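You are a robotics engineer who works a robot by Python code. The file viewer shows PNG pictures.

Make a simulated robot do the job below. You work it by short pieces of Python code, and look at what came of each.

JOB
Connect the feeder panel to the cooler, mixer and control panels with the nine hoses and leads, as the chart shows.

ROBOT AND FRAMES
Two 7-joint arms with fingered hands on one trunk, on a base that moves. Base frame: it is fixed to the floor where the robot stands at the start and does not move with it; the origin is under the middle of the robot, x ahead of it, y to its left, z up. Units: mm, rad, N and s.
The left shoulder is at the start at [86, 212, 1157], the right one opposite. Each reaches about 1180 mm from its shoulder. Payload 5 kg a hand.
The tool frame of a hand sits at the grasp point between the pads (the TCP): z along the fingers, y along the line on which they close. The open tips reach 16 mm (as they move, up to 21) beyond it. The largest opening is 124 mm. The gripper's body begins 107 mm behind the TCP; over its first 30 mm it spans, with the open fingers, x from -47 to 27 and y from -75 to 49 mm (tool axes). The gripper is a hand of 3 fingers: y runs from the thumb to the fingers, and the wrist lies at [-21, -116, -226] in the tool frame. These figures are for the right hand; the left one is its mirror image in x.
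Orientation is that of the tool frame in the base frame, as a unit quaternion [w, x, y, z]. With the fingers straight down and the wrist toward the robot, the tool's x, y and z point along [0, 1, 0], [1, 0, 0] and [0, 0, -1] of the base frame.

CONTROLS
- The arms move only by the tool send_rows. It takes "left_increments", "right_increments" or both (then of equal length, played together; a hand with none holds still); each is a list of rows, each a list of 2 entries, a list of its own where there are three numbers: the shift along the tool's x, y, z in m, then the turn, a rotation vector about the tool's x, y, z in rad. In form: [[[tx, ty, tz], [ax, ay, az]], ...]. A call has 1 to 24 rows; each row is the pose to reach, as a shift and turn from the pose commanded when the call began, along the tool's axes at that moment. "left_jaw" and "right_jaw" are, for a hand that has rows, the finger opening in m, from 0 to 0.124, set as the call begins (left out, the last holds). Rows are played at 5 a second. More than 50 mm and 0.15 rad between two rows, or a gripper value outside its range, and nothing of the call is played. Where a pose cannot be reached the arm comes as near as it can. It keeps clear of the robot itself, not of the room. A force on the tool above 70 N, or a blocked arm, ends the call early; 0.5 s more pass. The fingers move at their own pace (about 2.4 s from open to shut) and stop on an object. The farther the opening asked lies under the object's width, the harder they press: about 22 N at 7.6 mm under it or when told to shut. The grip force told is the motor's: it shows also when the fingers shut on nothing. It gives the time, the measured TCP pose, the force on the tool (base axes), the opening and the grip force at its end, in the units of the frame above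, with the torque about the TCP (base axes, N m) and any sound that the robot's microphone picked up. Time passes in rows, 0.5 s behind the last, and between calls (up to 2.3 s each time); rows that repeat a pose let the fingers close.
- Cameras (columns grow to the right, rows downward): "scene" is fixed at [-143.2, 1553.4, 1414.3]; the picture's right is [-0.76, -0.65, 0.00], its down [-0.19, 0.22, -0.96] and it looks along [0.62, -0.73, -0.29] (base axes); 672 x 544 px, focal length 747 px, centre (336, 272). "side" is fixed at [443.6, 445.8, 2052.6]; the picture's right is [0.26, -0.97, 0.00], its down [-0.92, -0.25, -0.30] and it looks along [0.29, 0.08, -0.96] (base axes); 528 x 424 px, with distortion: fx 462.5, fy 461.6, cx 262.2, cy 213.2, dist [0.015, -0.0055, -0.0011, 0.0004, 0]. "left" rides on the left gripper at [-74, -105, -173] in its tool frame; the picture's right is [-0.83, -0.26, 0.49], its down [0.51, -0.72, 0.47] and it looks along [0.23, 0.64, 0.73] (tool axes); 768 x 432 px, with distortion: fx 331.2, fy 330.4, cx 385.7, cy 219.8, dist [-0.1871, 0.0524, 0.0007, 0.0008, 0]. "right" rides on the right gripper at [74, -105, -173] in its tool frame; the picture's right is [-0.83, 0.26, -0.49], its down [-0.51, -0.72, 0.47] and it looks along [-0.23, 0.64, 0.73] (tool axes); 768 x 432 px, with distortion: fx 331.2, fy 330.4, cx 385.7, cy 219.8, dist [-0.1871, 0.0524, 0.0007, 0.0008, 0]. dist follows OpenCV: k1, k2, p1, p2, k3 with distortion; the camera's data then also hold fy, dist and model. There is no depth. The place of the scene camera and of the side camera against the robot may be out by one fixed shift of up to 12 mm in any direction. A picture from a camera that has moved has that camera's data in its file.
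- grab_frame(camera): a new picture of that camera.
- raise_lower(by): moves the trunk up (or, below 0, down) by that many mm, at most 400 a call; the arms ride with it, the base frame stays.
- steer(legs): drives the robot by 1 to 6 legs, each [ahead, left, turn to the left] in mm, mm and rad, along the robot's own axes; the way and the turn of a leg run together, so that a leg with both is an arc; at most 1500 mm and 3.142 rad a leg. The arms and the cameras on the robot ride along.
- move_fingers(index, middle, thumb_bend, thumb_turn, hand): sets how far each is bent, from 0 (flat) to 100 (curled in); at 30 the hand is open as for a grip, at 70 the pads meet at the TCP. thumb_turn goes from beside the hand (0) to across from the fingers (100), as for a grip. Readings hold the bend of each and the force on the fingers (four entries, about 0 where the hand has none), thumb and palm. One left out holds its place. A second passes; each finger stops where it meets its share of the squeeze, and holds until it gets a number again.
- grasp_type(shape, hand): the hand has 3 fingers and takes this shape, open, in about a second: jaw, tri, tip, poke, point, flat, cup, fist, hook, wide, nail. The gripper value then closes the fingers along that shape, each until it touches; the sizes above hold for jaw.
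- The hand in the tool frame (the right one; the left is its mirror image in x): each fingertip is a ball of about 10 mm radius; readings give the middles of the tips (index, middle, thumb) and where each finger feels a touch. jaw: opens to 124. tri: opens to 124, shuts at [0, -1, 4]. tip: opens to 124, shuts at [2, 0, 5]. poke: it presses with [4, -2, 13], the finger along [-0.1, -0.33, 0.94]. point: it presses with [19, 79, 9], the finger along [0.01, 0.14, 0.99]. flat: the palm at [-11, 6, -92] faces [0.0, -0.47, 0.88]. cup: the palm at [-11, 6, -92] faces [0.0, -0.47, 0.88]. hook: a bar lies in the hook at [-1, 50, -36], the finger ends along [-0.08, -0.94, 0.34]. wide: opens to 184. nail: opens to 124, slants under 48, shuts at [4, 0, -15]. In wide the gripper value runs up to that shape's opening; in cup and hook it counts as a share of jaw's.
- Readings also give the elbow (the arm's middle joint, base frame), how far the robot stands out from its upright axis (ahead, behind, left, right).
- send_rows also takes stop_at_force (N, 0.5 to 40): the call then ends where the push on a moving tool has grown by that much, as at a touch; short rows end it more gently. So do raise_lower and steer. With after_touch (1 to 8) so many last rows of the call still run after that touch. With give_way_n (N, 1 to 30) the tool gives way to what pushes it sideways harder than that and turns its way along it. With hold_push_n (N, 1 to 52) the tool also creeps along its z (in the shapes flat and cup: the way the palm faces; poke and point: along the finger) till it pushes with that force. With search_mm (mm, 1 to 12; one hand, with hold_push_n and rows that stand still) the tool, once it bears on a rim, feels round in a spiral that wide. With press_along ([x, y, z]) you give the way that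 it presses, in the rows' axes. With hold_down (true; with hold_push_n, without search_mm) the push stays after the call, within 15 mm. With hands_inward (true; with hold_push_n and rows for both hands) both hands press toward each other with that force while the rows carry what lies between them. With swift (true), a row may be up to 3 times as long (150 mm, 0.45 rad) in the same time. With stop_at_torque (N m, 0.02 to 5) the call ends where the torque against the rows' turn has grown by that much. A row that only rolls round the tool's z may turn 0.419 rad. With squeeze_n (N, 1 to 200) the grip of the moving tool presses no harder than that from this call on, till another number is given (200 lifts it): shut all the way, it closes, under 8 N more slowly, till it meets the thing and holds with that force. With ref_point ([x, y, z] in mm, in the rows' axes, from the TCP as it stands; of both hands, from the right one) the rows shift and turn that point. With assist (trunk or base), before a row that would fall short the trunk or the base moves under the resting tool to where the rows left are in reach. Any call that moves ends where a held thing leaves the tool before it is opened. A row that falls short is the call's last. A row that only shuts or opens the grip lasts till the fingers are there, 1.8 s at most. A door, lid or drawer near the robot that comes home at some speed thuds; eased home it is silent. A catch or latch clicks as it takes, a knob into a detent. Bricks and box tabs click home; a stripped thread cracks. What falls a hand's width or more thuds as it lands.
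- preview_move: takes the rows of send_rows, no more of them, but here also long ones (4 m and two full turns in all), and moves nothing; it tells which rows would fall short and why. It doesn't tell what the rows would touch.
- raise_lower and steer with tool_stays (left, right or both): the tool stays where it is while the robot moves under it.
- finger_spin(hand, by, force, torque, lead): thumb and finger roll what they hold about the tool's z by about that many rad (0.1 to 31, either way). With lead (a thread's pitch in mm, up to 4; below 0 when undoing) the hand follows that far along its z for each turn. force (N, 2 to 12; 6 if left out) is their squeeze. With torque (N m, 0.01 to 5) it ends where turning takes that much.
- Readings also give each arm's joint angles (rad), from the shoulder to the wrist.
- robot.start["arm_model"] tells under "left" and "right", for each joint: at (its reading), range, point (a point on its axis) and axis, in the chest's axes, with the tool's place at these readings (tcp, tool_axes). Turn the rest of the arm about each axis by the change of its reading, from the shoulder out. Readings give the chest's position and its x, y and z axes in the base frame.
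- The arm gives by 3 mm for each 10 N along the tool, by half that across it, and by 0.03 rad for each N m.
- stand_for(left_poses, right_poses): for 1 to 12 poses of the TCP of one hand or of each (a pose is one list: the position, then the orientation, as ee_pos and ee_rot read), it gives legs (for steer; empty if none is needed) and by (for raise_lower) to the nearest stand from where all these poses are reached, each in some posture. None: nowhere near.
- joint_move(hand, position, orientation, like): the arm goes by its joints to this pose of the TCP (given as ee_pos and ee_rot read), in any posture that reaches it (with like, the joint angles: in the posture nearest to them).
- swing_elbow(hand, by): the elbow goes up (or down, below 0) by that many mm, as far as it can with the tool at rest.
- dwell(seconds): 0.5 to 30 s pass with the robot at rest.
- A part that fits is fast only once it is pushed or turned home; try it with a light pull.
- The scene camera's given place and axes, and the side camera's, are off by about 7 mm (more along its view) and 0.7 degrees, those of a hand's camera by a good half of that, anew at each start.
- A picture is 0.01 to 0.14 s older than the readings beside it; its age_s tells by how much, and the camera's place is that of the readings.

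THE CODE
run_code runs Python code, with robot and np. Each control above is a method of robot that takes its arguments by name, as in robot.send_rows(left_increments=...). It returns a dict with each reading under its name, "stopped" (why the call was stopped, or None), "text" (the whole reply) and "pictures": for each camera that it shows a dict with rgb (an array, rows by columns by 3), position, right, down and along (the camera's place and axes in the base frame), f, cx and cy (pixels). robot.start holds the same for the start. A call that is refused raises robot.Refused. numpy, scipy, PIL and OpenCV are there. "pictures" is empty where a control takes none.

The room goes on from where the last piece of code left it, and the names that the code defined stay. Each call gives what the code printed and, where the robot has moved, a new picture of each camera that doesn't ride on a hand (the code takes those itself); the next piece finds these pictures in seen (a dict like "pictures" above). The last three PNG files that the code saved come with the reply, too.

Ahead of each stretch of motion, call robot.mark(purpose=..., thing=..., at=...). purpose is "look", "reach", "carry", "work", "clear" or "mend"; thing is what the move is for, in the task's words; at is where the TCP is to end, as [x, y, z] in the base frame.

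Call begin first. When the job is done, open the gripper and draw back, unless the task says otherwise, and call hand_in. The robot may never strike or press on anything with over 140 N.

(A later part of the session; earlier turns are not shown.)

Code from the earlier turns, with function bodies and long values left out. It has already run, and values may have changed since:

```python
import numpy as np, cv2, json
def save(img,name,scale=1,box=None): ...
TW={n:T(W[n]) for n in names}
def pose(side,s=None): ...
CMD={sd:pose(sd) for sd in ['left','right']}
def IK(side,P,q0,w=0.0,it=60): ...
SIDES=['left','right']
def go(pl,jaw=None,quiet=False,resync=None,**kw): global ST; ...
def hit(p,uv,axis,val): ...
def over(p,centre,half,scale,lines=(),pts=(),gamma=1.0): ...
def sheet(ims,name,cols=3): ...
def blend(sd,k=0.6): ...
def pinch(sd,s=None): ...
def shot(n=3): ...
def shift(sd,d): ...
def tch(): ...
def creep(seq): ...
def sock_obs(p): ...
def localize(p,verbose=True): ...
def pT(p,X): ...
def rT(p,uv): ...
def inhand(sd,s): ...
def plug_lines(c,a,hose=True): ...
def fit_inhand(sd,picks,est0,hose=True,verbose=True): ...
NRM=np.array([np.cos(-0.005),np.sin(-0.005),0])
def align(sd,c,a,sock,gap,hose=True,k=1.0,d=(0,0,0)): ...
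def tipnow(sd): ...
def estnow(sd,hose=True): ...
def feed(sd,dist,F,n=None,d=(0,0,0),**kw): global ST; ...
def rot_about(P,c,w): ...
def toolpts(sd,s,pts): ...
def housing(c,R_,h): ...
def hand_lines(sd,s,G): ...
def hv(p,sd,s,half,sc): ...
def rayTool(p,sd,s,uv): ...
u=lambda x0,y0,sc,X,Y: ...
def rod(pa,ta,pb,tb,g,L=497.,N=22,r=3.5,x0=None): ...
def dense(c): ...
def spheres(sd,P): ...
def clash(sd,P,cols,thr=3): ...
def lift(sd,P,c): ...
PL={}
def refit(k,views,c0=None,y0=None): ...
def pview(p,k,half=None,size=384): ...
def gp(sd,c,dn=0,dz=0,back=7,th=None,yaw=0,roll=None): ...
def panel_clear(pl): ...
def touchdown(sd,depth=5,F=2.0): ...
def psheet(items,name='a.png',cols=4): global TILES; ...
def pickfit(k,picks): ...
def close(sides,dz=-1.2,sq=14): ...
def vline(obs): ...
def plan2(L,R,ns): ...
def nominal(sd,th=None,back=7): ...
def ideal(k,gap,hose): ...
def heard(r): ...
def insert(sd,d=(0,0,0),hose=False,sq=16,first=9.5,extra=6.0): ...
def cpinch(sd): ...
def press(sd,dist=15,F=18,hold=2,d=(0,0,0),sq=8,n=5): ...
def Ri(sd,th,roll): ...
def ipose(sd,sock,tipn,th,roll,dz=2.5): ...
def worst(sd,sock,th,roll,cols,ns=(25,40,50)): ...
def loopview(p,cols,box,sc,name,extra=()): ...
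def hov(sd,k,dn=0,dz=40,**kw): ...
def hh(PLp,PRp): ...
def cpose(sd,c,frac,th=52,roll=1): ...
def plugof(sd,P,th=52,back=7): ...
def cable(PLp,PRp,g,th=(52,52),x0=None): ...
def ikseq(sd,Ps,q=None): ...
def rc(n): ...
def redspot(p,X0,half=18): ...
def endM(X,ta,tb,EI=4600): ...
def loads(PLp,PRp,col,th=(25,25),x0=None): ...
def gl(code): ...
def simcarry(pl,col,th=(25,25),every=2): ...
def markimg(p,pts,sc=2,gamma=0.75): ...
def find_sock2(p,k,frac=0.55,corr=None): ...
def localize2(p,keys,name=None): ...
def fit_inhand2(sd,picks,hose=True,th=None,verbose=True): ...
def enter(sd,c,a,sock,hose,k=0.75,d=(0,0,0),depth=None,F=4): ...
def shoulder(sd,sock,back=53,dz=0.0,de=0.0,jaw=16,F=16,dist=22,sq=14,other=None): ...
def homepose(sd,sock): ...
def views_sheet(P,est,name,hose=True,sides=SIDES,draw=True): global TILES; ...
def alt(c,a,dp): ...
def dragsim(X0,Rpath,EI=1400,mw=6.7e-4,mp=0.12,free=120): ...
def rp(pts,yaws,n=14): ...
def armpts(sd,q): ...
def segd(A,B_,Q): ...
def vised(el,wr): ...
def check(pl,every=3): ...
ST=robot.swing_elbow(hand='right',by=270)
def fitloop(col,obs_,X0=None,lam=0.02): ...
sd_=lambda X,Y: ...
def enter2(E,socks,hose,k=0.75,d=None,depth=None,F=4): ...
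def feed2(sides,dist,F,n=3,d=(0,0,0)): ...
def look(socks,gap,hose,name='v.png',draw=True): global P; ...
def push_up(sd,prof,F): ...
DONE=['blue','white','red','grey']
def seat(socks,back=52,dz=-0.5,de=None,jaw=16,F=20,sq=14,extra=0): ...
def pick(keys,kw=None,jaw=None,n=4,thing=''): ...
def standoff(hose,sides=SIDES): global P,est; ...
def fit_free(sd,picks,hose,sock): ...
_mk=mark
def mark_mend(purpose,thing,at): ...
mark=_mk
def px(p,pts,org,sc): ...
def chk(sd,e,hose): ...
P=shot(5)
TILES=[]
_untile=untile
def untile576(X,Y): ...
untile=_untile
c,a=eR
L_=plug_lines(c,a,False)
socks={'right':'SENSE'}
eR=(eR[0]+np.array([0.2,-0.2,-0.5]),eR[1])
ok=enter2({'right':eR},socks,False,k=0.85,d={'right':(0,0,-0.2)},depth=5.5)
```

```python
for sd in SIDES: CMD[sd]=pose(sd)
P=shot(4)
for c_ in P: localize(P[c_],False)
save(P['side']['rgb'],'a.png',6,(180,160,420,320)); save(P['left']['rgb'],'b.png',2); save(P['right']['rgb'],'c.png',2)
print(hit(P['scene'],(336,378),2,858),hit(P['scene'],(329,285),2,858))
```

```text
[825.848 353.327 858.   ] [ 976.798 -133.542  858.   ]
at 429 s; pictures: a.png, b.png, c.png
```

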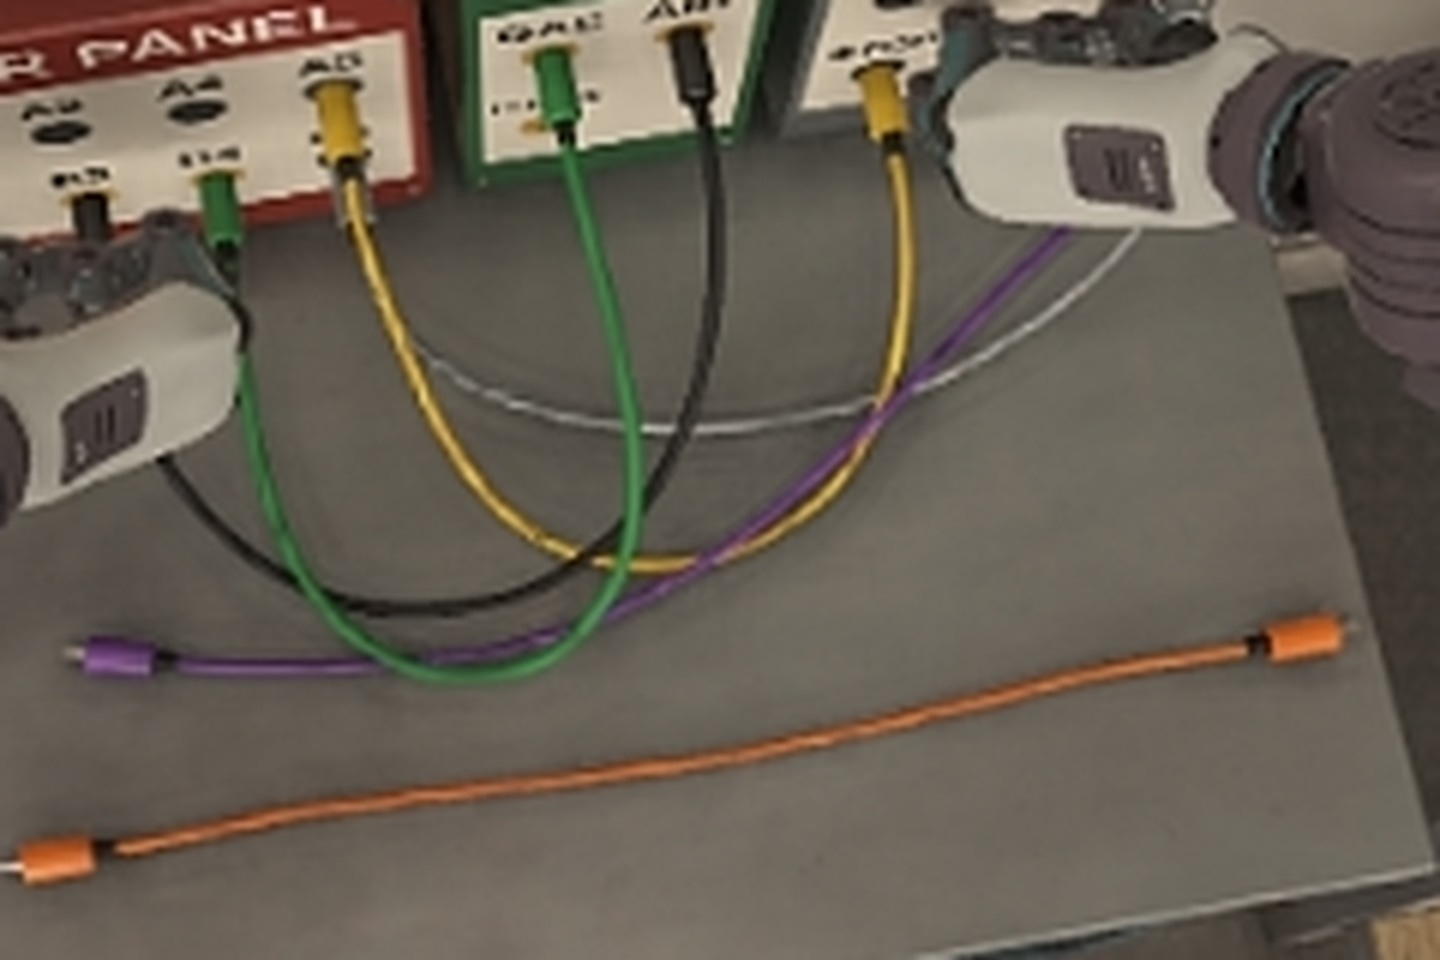

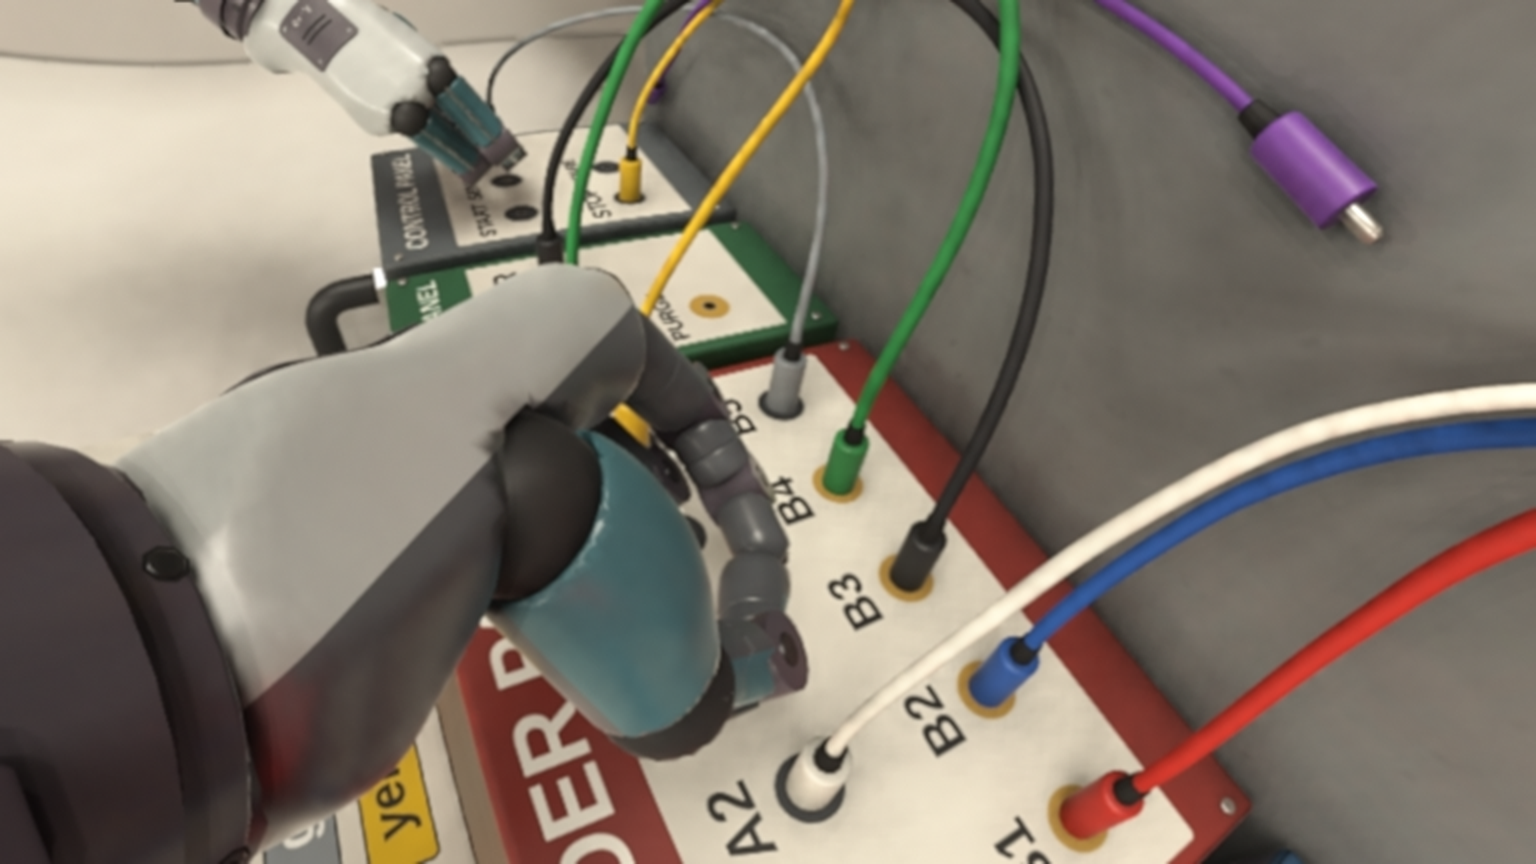

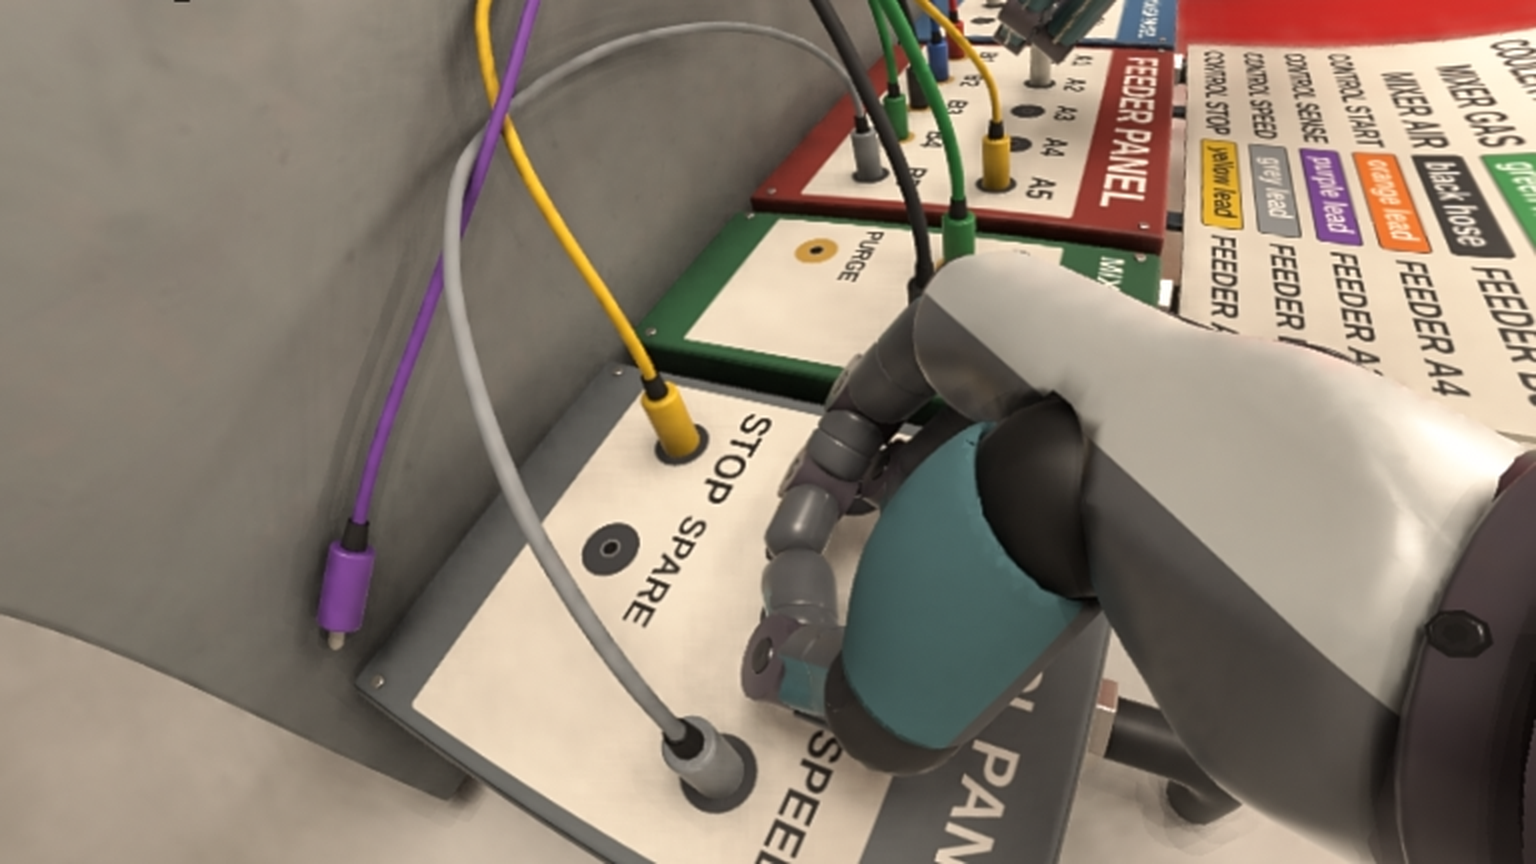

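```python
PL['purpleL']=(np.array([826,353,858.]),np.radians(83)); refit('purpleL',[P['left'],P['side'],P['scene']])
PL['purpleR']=(np.array([977,-133,858.]),np.radians(-52)); refit('purpleR',[P['right']])
fitloop('green',px(P['side'],[(260,470),(300,570),(380,660),(470,678),(560,655),(625,560),(632,430),(600,250)],(180,160),6)+px(P['left'],[(905,330),(990,160),(1010,30),(600,120)],(0,0),2)+px(P['right'],[(930,90),(885,40)],(0,0),2))
fitloop('yellow',px(P['side'],[(410,350),(480,485),(600,562),(700,562),(800,520),(880,420),(905,280)],(180,160),6)+px(P['left'],[(740,160),(830,40),(660,70)],(0,0),2)+px(P['right'],[(590,275),(510,130),(485,30)],(0,0),2))
pts=[hit(P['side'],np.array(q)/6+(180,160)-0.5,2,z) for q,z in [((200,666),853),((300,669),853),((430,660),853),((540,638),856),((630,605),862),((720,558),868),((800,498),875),((870,425),880),((950,340),872),((1060,230),858)]]
print(np.round(pts).tolist())
cL,yL=PL['purpleL']; cR,yR=PL['purpleR']
trk=np.vstack([cL[:2]-7*np.array([np.cos(yL),np.sin(yL)]),np.array(pts)[:,:2],cR[:2]])
s_=np.r_[0,np.cumsum(np.linalg.norm(np.diff(trk,axis=0),axis=1))]; print(s_[-1]); si=np.linspace(0,s_[-1],28)
X0p=np.stack([np.interp(si,s_,trk[:,k]) for k in range(2)],1)
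for th in (52,44): print('L pick',th,[clash('left',hov('left','purpleL',dz=dz,th=np.radians(th)),DONE,thr=8) for dz in (0,35)])
def simdrag(way,n=5):
    X=X0p.copy(); cur=X[0].copy()
    for w_,yaw in way:
        Rp=[(cur+(np.array(w_)-cur)*t,-np.array([np.cos(np.radians(yaw)),np.sin(np.radians(yaw))])) for t in np.linspace(0,1,n+1)[1:]]
        X=dragsim(X,Rp); cur=np.array(w_,float); d=X[-1]-X[-2]; y=np.arctan2(d[1],d[0])
        PL['tmp']=(np.array([X[-1,0],X[-1,1],858.]),y)
        print(w_,'R',X[-1].round().tolist(),round(np.degrees(y)),[clash('right',hov('right','tmp',dz=dz),DONE,thr=3) for dz in (0,35)])
simdrag([((760,380),95),((700,450),105),((670,530),105),((660,600),100),((655,660),100),((650,720),98),((650,780),95)])
```

```text
purpleL [829.  351.3 858. ] 73.9
purpleR [ 978.5 -139.1  858. ] -55.0
green [[977.0, 275.0, 922.0], [892.0, 279.0, 905.0], [811.0, 246.0, 886.0], [788.0, 165.0, 906.0], [852.0, 123.0, 957.0], [933.0, 126.0, 995.0]]
yellow [[977.0, 219.0, 1002.0], [901.0, 206.0, 960.0], [849.0, 169.0, 894.0], [826.0, 100.0, 852.0], [858.0, 21.0, 866.0], [931.0, -15.0, 911.0]]
[[820.0, 319.0, 853.0], [811.0, 276.0, 853.0], [805.0, 219.0, 853.0], [805.0, 170.0, 856.0], [812.0, 129.0, 862.0], [824.0, 87.0, 868.0], [843.0, 48.0, 875.0], [869.0, 12.0, 880.0], [903.0, -33.0, 872.0], [949.0, -97.0, 858.0]]
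536.3726146087887
L pick 52 [{'black': (14, 'iprox', 159), 'green': (6, 'iMCP', 172)}, {'black': (-4, 'iPIP', 137)}]
L pick 44 [{'black': (9, 'iprox', 156), 'green': (0, 'iprox', 154)}, {'black': (-7, 'iPIP', 133)}]
(760, 380) R [963.0, -118.0] -61 [{'grey': (18, 'tbase', 132)}, {'grey': (19, 'tmeta', 121)}]
(700, 450) R [927.0, -44.0] -65 [{'grey': (1, 'tmeta', 141), 'yellow': (5, 'mtip', 105)}, {'grey': (3, 'tprox', 135), 'yellow': (9, 'mPIP', 57)}]
(670, 530) R [892.0, 29.0] -65 [{'yellow': (5, 'tIP', 162), 'black': (8, 'palm', 176)}, {'black': (8, 'palm', 136), 'green': (3, 'palm', 175)}]
(660, 600) R [865.0, 88.0] -66 [{'grey': (6, 'iprox', 126), 'yellow': (4, 'iMCP', 161), 'black': (-1, 'palm', 197), 'green': (15, 'tbase', 222)}, {'black': (7, 'mtip', 170), 'green': (6, 'tmeta', 204)}]
(655, 660) R [843.0, 137.0] -67 [{'yellow': (7, 'mprox', 156), 'black': (4, 'mtip', 199), 'green': (15, 'tmeta', 232)}, {'yellow': (0, 'iPIP', 148), 'green': (1, 'tprox', 220)}]
(650, 720) R [822.0, 187.0] -69 [{'black': (9, 'mDIP', 200), 'green': (4, 'iprox', 177)}, {'black': (-3, 'ttip', 201), 'green': (8, 'tIP', 233)}]
(650, 780) R [803.0, 237.0] -71 [{'black': (9, 'mPIP', 178), 'green': (12, 'mPIP', 181)}, {'black': (-3, 'iDIP', 178), 'green': (4, 'iDIP', 181)}]
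at 429 s; pictures: none, as the robot has not moved
```

```python
Lr=[shift('left',[-14,0,0]),cpose('left',[880,328,1000],0.85,52,-5),cpose('left',[812,335,955],0.42,52,1),hov('left','purpleL',dz=50,dn=-12),hov('left','purpleL',dz=34)]
Rr=[shift('right',[-14,0,2]),shift('right',[-50,-12,35]),cpose('right',[900,-160,1075],0.95,52,-4),cpose('right',[880,-222,1070],0.88,52,0),cpose('right',[875,-235,1065],0.85,52,0)]
pl=plan2(Lr,Rr,[2,4,6,4,2]); panel_clear(pl); print(check(pl))
sv=dict(CMD); q=np.array(ST['left_joint angles'])
for p_ in pl['left']: q,e=IK('left',p_,q,0,12)
CMD['left']=hov('left','purpleL',dz=0)
Lw=[cpose('left',[778,338,884],0.12,54,2),cpose('left',[725,325,918],0.12,58,2),cpose('left',[695,298,985],0.22,66,0),cpose('left',[750,200,1180],0.45,84,0),cpose('left',[860,65,1355],0.6,96,0),cpose('left',[930,10,1455],0.65,100,0),cpose('left',[835,-75,1450],0.65,100,0),cpose('left',[830,-85,1405],0.65,100,0),cpose('left',[810,90,1290],0.5,92,0),cpose('left',[800,270,1100],0.4,72,0)]
pw=plan2(Lw,None,[3,3,3,6,6,4,4,2,6,8])
for i,p_ in enumerate(pw['left']):
    q,e=IK('left',p_,q,0,15)
    if i%2==0: print(i,(p_[0]).round(),q.round(2),round(e,3),armpts('left',q)[3].round(),hh(p_,Rr[-1])[0])
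CMD.update(sv)
```

```text
left max step 19.1 0.127
right max step 18.8 0.036
{'left': {'panel': 50.9, 'table': 35.6, 'post': 304}, 'right': {'panel': 25.3, 'table': 140.7, 'post': 745}}
rows 18 hand-hand 260 vise 270 {'left': ('elbow lowest', [445.0, 614.0, 1066.0], [0.91, 0.4, -1.25, 1.63, -0.22, -1.6, 0.49]), 'right': ('elbow lowest', [331.0, -399.0, 1439.0], [2.12, 1.16, -2.52, 1.61, 0.31, 0.18, 0.2])} {('right', 3): np.float64(0.03), ('right', 4): np.float64(0.07), ('right', 5): np.float64(0.11), ('right', 6): np.float64(0.12), ('right', 7): np.float64(0.1), ('right', 8): np.float64(0.06), ('right', 9): np.float64(0.01)}
CHECK FAILS
False
left max step 44.0 0.086
0 [816. 357. 862.] [ 0.87  0.38 -1.27  1.6  -0.26 -1.63  0.54] 0.0 [ 436.  604. 1053.] 368
2 [782. 352. 879.] [ 0.86  0.38 -1.28  1.67 -0.29 -1.76  0.53] 0.0 [ 432.  603. 1048.] 362
4 [745. 345. 900.] [ 0.85  0.39 -1.31  1.77 -0.32 -1.87  0.51] 0.0 [ 429.  605. 1046.] 366
6 [717. 332. 933.] [ 0.87  0.38 -1.36  1.85 -0.36 -1.97  0.44] 0.0 [ 436.  602. 1051.] 367
8 [702. 312. 983.] [ 0.93  0.38 -1.41  1.96 -0.39 -2.01  0.29] 0.008 [ 452.  602. 1068.] 376
10 [ 711.  284. 1044.] [ 1.01  0.35 -1.44  2.01 -0.42 -2.01  0.15] 0.003 [ 477.  590. 1091.] 358
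12 [ 734.  249. 1115.] [ 1.12  0.32 -1.47  2.03 -0.41 -1.96  0.02] 0.0 [ 511.  575. 1131.] 320
14 [ 761.  211. 1183.] [ 1.23  0.28 -1.47  2.02 -0.38 -1.89 -0.08] 0.0 [ 539.  556. 1171.] 290
16 [ 794.  165. 1245.] [ 1.32  0.22 -1.45  1.96 -0.35 -1.8  -0.15] 0.0 [ 561.  530. 1211.] 262
18 [ 833.  115. 1304.] [ 1.41  0.16 -1.43  1.84 -0.3  -1.67 -0.2 ] 0.0 [ 579.  498. 1251.] 239
20 [ 873.   72. 1361.] [ 1.49  0.1  -1.4   1.72 -0.26 -1.54 -0.24] 0.0 [ 589.  469. 1288.] 242
22 [ 917.   44. 1425.] [ 1.57  0.05 -1.36  1.58 -0.21 -1.4  -0.27] 0.0 [ 596.  448. 1329.] 261
24 [ 943.   16. 1462.] [ 1.62 -0.01 -1.35  1.46 -0.19 -1.31 -0.29] 0.0 [ 596.  420. 1353.] 260
26 [ 897.  -31. 1461.] [ 1.62 -0.09 -1.36  1.47 -0.2  -1.4  -0.3 ] 0.0 [ 592.  381. 1354.] 227
28 [ 848.  -69. 1457.] [ 1.62 -0.16 -1.37  1.5  -0.21 -1.5  -0.3 ] 0.0 [ 586.  346. 1353.] 204
30 [ 843.  -79. 1412.] [ 1.57 -0.18 -1.42  1.49 -0.26 -1.51 -0.26] 0.0 [ 582.  340. 1329.] 164
32 [ 836.  -44. 1372.] [ 1.52 -0.13 -1.45  1.56 -0.29 -1.58 -0.23] 0.0 [ 584.  364. 1305.] 162
34 [ 828.   30. 1335.] [ 1.47 -0.02 -1.45  1.68 -0.31 -1.7  -0.21] 0.0 [ 586.  412. 1278.] 198
36 [ 822.   99. 1295.] [ 1.41  0.08 -1.45  1.78 -0.32 -1.78 -0.18] 0.0 [ 581.  461. 1251.] 220
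38 [ 818.  150. 1250.] [ 1.35  0.16 -1.44  1.84 -0.32 -1.81 -0.13] 0.0 [ 570.  500. 1223.] 241
40 [ 814.  198. 1203.] [ 1.28  0.24 -1.43  1.89 -0.31 -1.82 -0.07] 0.0 [ 553.  539. 1195.] 270
42 [ 812.  242. 1152.] [ 1.21  0.32 -1.4   1.92 -0.29 -1.8   0.  ] 0.0 [ 531.  576. 1168.] 304
44 [ 810.  282. 1099.] [ 1.13  0.4  -1.37  1.94 -0.26 -1.74  0.09] 0.0 [ 505.  613. 1144.] 340
at 429 s; pictures: none, as the robot has not moved
```

```python
print(pinch('right').round())
Rr=[cpose('right',[972,-74,1006],0.97,52,-9),cpose('right',[932,-88,1036],0.93,52,-2),cpose('right',[890,-165,1050],0.88,52,2),cpose('right',[872,-225,1045],0.82,52,2),cpose('right',[868,-235,1040],0.8,52,2)]
pl=plan2(Lr,Rr,[2,4,6,4,2]); panel_clear(pl); assert check(pl)
mark('mend','purple lead left plug',Lr[-1][0])
r=go(pl,jaw={'left':22,'right':22})
P=shot(3)
for c_ in P: localize(P[c_],False)
old={'purpleL':PL['purpleL']}
refit('purpleL',[P['left']])
psheet([(P['left'],'purpleL'),(P['scene'],'purpleL'),(P['side'],'purpleL')],'a.png',3); save(P['left']['rgb'],'b.png'); save(P['right']['rgb'],'c.png')
```

```text
[ 985.  -72. 1006.]
left max step 19.1 0.127
right max step 18.6 0.043
{'left': {'panel': 50.9, 'table': 35.6, 'post': 304}, 'right': {'panel': 26.1, 'table': 140.6, 'post': 747}}
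rows 18 hand-hand 261 vise 240 {'left': ('elbow lowest', [445.0, 614.0, 1066.0], [0.91, 0.4, -1.25, 1.63, -0.22, -1.6, 0.49]), 'right': ('elbow lowest', [320.0, -407.0, 1408.0], [1.98, 1.21, -2.37, 1.63, 0.56, 0.09, -0.06])} 
t 434.1 stopped: None
  > left joints allow a turn about the tool's z of: [3.491, -2.269]
  > right joints allow a turn about the tool's z of: [0.0, 0.0]
  > stops so far: 2
left p [833.8 358.4 889.4] err [1.2 0.5 0.6] [ 0.001  0.001 -0.002] F [-0.3 -0.1  0.1] M [0.02 0.02 0.  ] gap 21.3 grip 0.1
    tips [[-5.8, 20.6, -14.9], [13.3, -4.1, -57.4], [-2.5, -22.2, -16.1]] ff [0.0, 0.0, 0.0, 0.0, 0.1, 0.1] elbow [ 447.  613. 1065.] q [ 0.91  0.4  -1.25  1.63 -0.22 -1.6   0.49]
right p [ 880.5 -237.5 1035.1] err [-1.7  0.3  1. ] [0.003 0.    0.004] F [-0.1 -0.2 -0.6] M [-0.02  0.01 -0.02] gap 21.4 grip 0.1
    tips [[4.7, 21.3, -13.9], [-12.4, -3.9, -57.3], [2.1, -21.4, -16.2]] ff [0.0, 0.0, 0.1, 0.0, 0.1, 0.0] elbow [ 315. -411. 1405.] q [ 1.97  1.22 -2.37  1.64  0.52  0.09 -0.02]
purpleL [826.7 350.9 858. ] 71.1
at 434 s; pictures: scene, side, a.png, b.png, c.png
```

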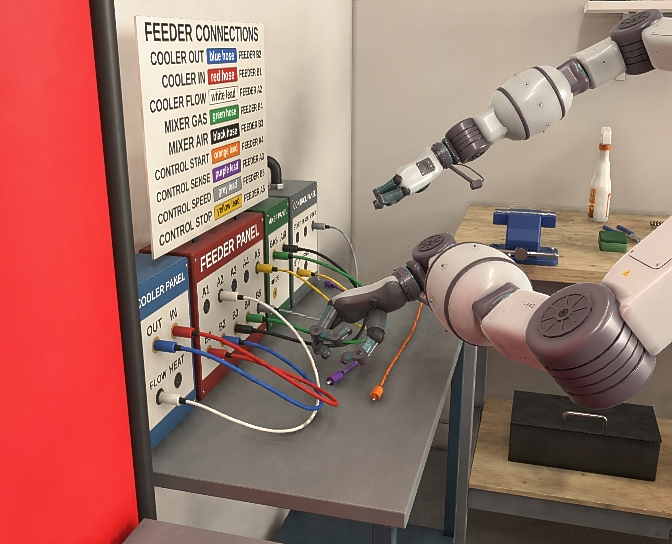

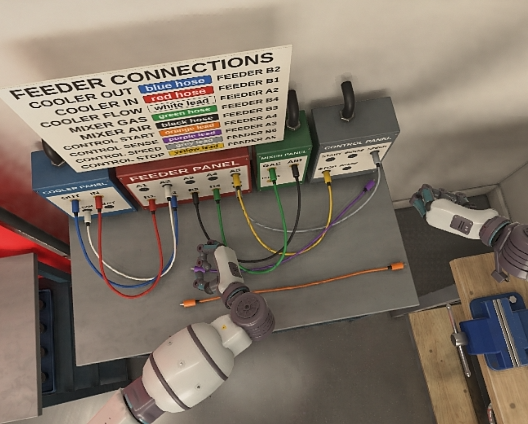

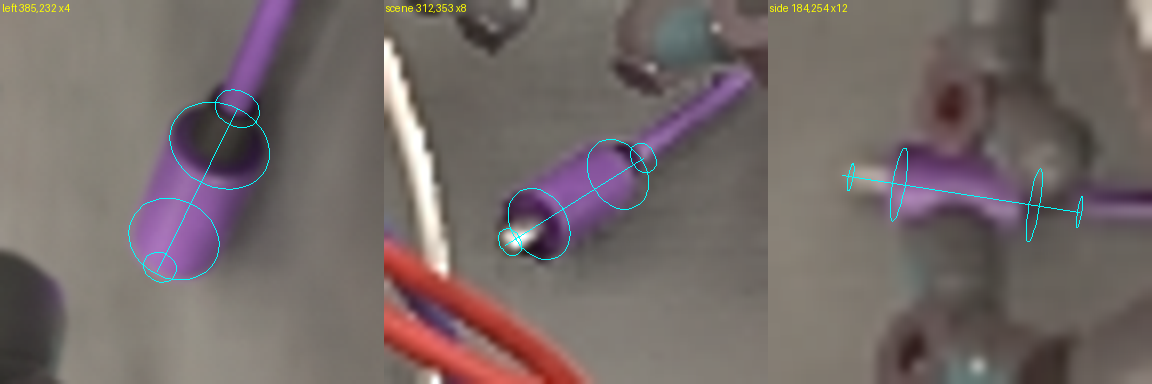

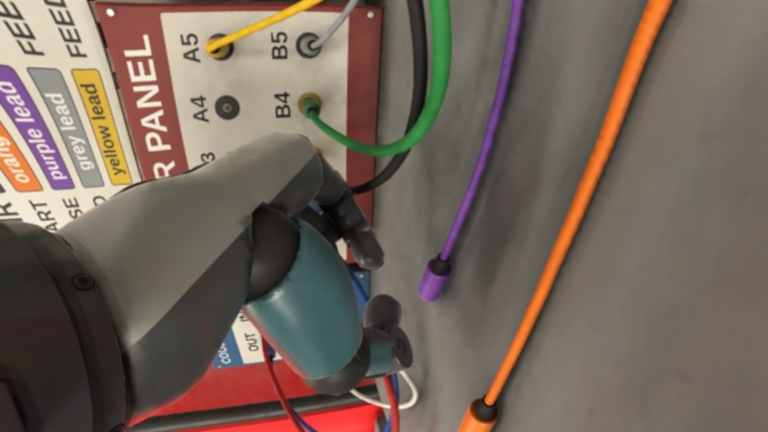

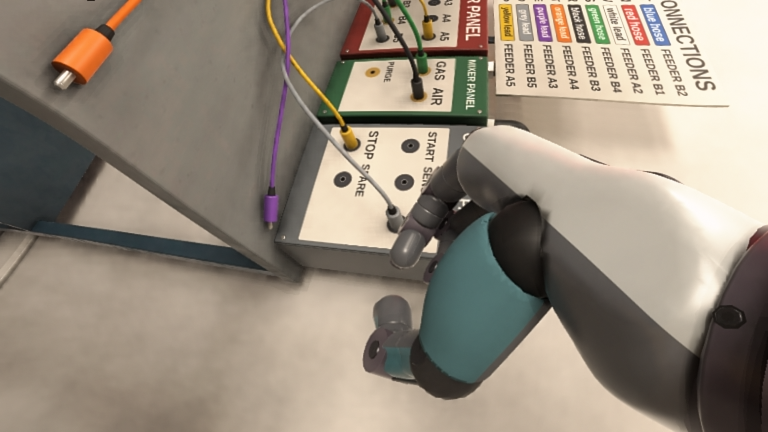

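```python
PL['purpleL']=(np.array([827.4,351.0,858.]),np.radians(72.3))
mark=mark_mend
ok=pick({'left':'purpleL'},{},jaw=22,thing='purple lead left plug'); print(ok)
mark=_mk
```

```text
None {'left': (array([823.1, 343.8, 863.7]), array([ 1.1, -0.5,  0.6]))}
t 436.8 stopped: None
  > left joints allow a turn about the tool's z of: [3.665, -2.443]
  > stops so far: 2
left p [830.6 356.5 855.8] err [-0.6 -1.   2.2] [0.001 0.003 0.003] F [ 0.9 -0.2  2.8] M [-0.06 -0.03 -0.02] gap 9.5 grip 14.0
    tips [[-6.3, 13.6, -15.3], [13.1, -4.0, -61.9], [-3.0, -15.5, -16.5]] ff [13.4, 0.0, 0.0, 0.0, 10.2, 0.1] elbow [ 435.  611. 1058.] q [ 0.88  0.4  -1.28  1.59 -0.24 -1.54  0.52]
touch [[-4.4, 7.2, -9.9], None, [-2.5, -8.1, -12.6]] None
[array([824.7, 343.3, 861.7])]
True
at 437 s; pictures: scene, side, b.png
```

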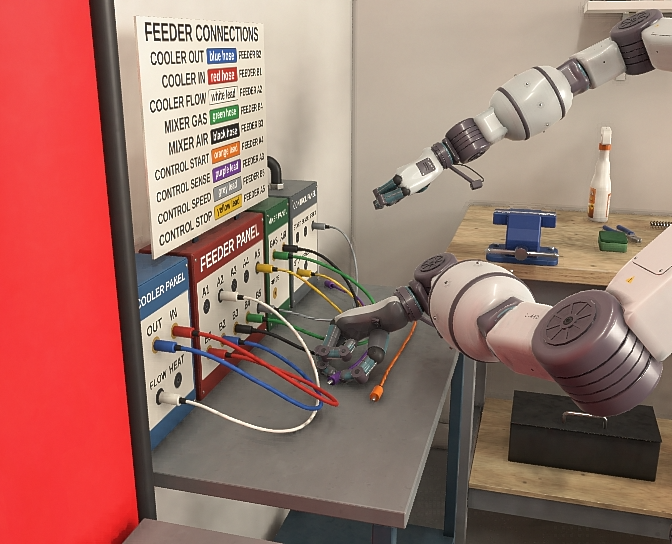

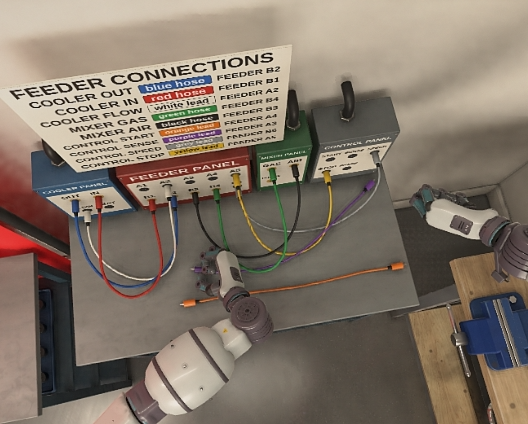

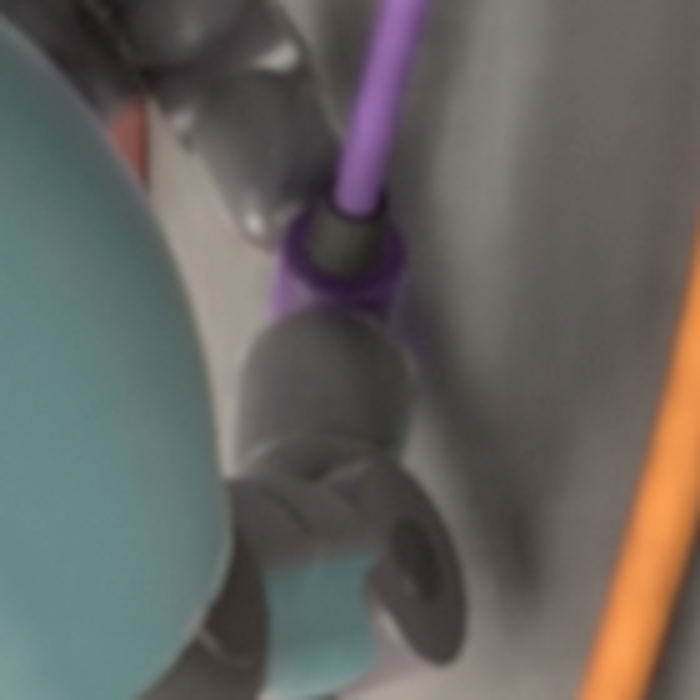

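```python
blend('left',0.7)
Lw=[cpose('left',[816,341,872],0.19,52,2),cpose('left',[772,336,886],0.15,54,2),cpose('left',[724,322,918],0.17,58,2),cpose('left',[698,294,980],0.27,66,0)]
pl=plan2(Lw,None,[2,3,3,4]); panel_clear(pl); assert check(pl)
mark('mend','purple lead drawn out from under the green hose',Lw[-1][0])
r=go(pl); tch()
P=shot(2)
save(P['side']['rgb'],'a.png',5,(180,160,430,340)); save(P['left']['rgb'],'b.png',1.5); save(P['right']['rgb'],'c.png',1.5)
```

```text
left max step 21.5 0.067
{'left': {'panel': 136.5, 'table': 7.6, 'post': 415, 'black': (7, 'iprox', 163), 'green': (5, 'iprox', 163)}}
rows 12 hand-hand 363 vise 1000000000.0 {'left': ('elbow lowest', [426.0, 616.0, 1049.0], [0.94, 0.4, -1.44, 1.97, -0.38, -1.95, 0.3])} 
t 440.3 stopped: None
  > left joints allow a turn about the tool's z of: [3.316, -2.269]
  > stops so far: 2
left p [705.6 309.1 974.8] err [-0.1  1.6 -2.9] [-0.003 -0.002  0.002] F [-0.8  0.  -1.1] M [ 0.01 -0.03  0.03] gap 8.4 grip 6.3
    tips [[-5.3, 14.2, -14.3], [12.5, -2.2, -71.0], [-3.0, -16.6, -17.3]] ff [6.4, 0.1, 0.1, 0.1, 6.1, 0.1] elbow [ 450.  617. 1071.] q [ 0.93  0.41 -1.43  1.98 -0.39 -1.94  0.29]
touch [[-5.1, 6.2, -13.8], None, [-4.1, -8.2, -12.9]] None
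at 441 s; pictures: scene, side, a.png, b.png, c.png
```

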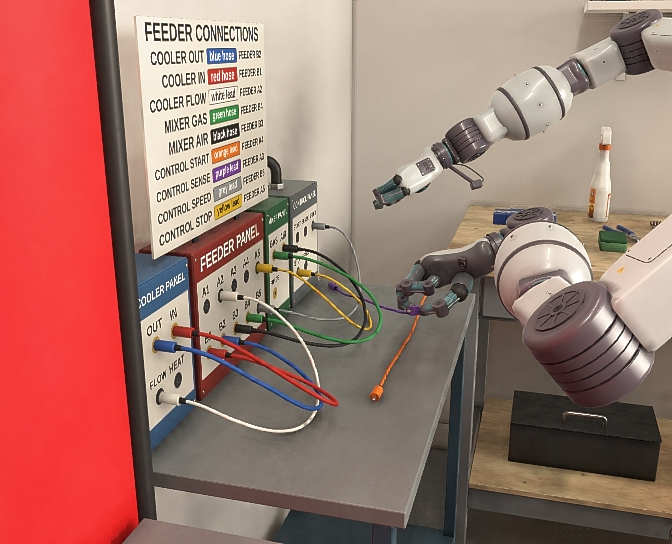

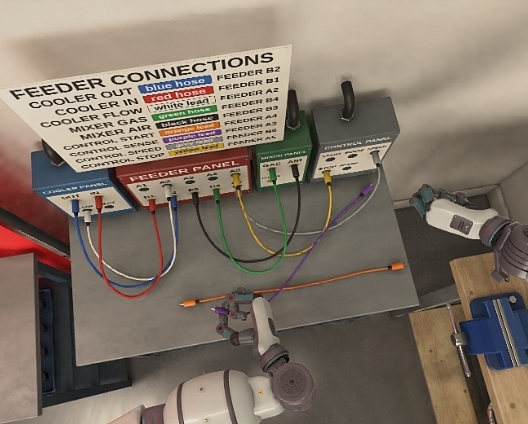

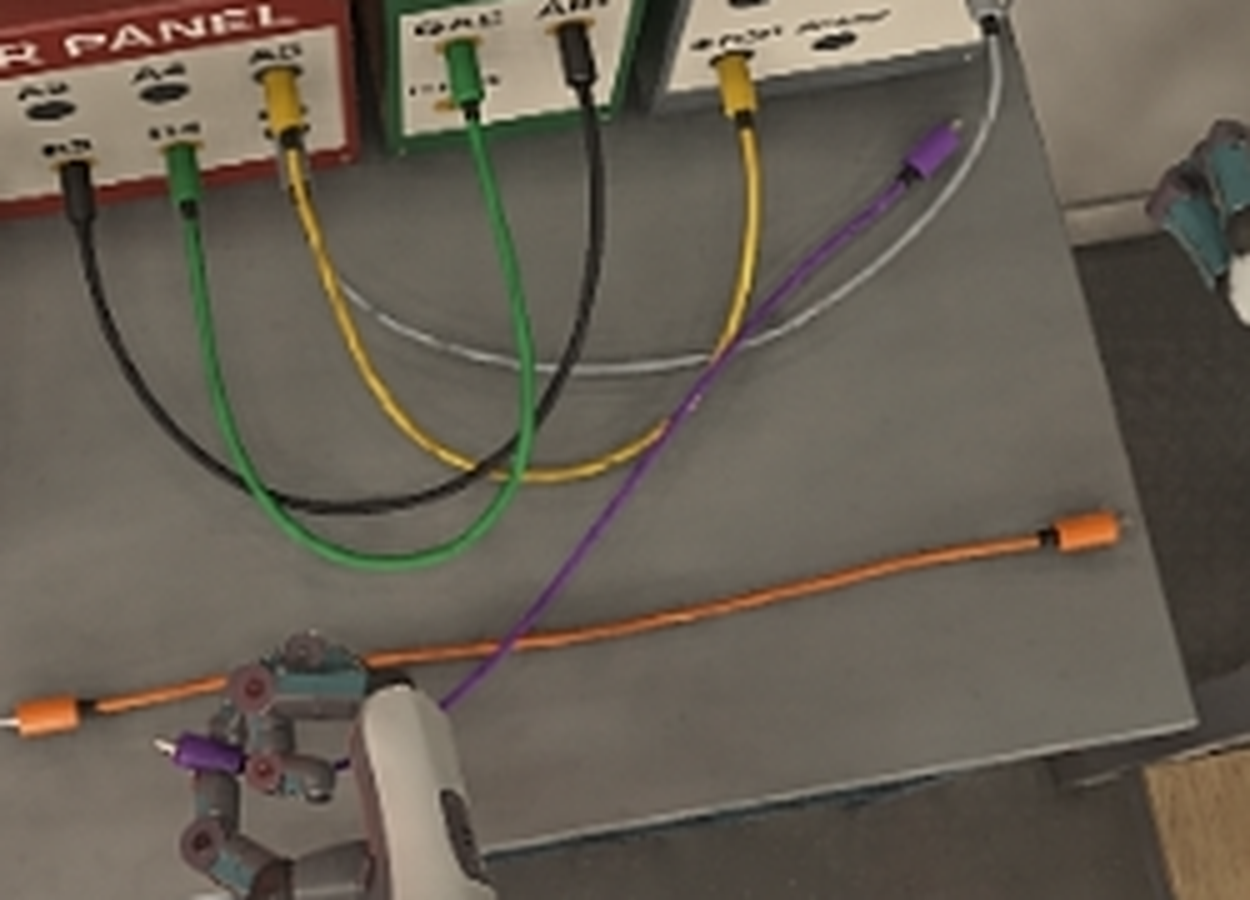

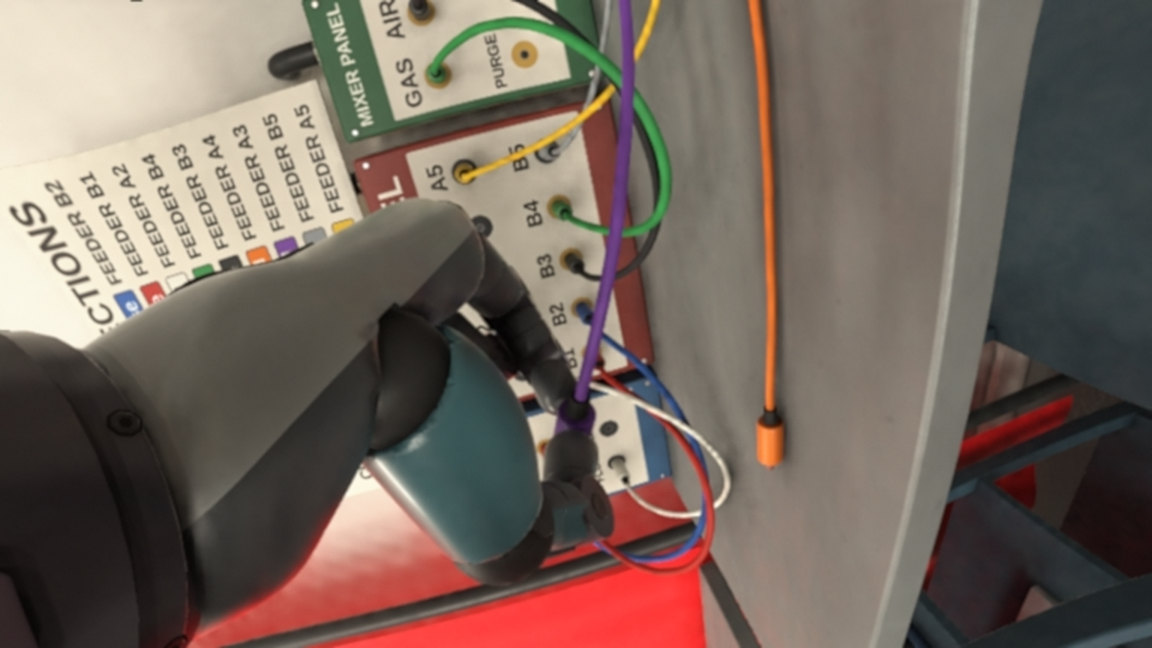

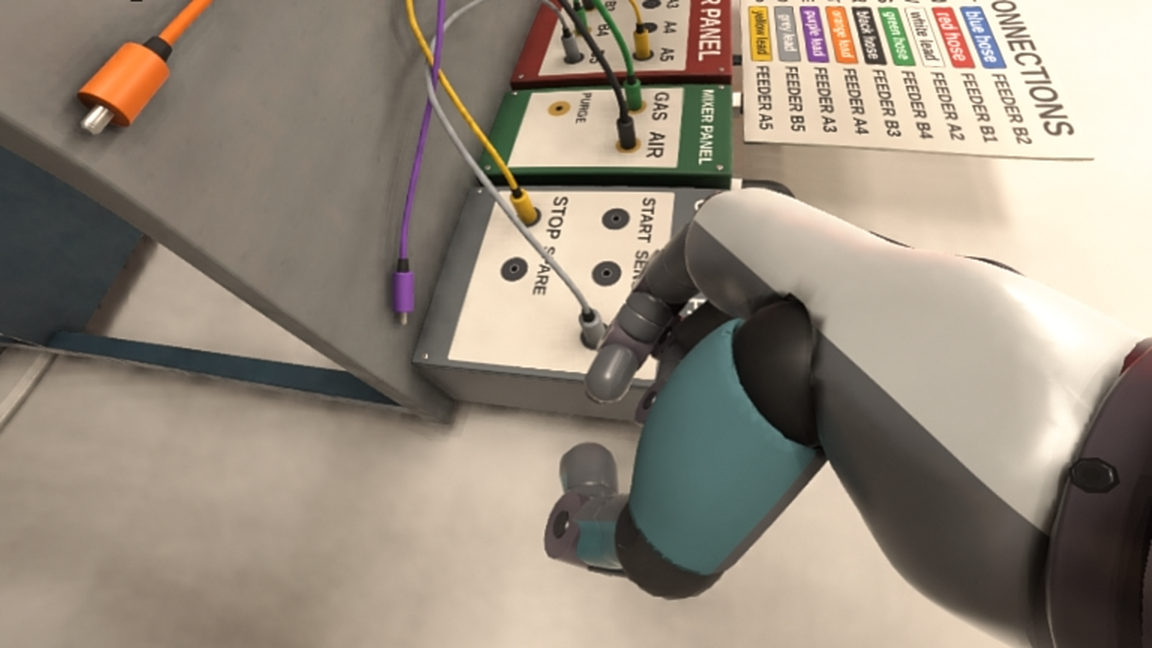

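```python
Lw=[cpose('left',[740,195,1165],0.45,84,0),cpose('left',[850,65,1345],0.6,96,0),cpose('left',[950,-15,1480],0.65,100,0)]
pl=plan2(Lw,None,[7,7,8]); panel_clear(pl); assert check(pl)
mark('mend','purple lead lifted out from behind the grey lead',Lw[-1][0])
r=go(pl); tch()
P=shot(1)
save(P['side']['rgb'],'a.png',2); save(P['right']['rgb'],'c.png',1.5)
```

```text
left max step 39.0 0.068
{'left': {'panel': 39.3, 'table': 129.6, 'post': 519}}
rows 22 hand-hand 247 vise 1000000000.0 {'left': ('elbow lowest', [463.0, 605.0, 1081.0], [1.67, -0.07, -1.34, 1.33, -0.15, -1.26, -0.29])} 
t 446.2 stopped: None
  > left joints allow a turn about the tool's z of: [1.396, -1.92]
  > stops so far: 2
left p [ 960.3   -6.2 1486.9] err [-2.4  2.7  0.2] [-0.004 -0.001  0.001] F [-0.3 -0.1  0.1] M [ 0.03 -0.    0.01] gap 7.5 grip 6.5
    tips [[-5.3, 14.2, -14.3], [12.5, -2.2, -71.0], [-2.7, -15.7, -16.4]] ff [7.2, 0.0, 0.0, 0.0, 6.8, 0.1] elbow [ 593.  396. 1389.] q [ 1.7  -0.06 -1.38  1.35 -0.13 -1.27 -0.26]
touch [[-5.5, 7.1, -12.4], None, [-4.1, -7.5, -13.4]] None
at 447 s; pictures: scene, side, a.png, c.png
```

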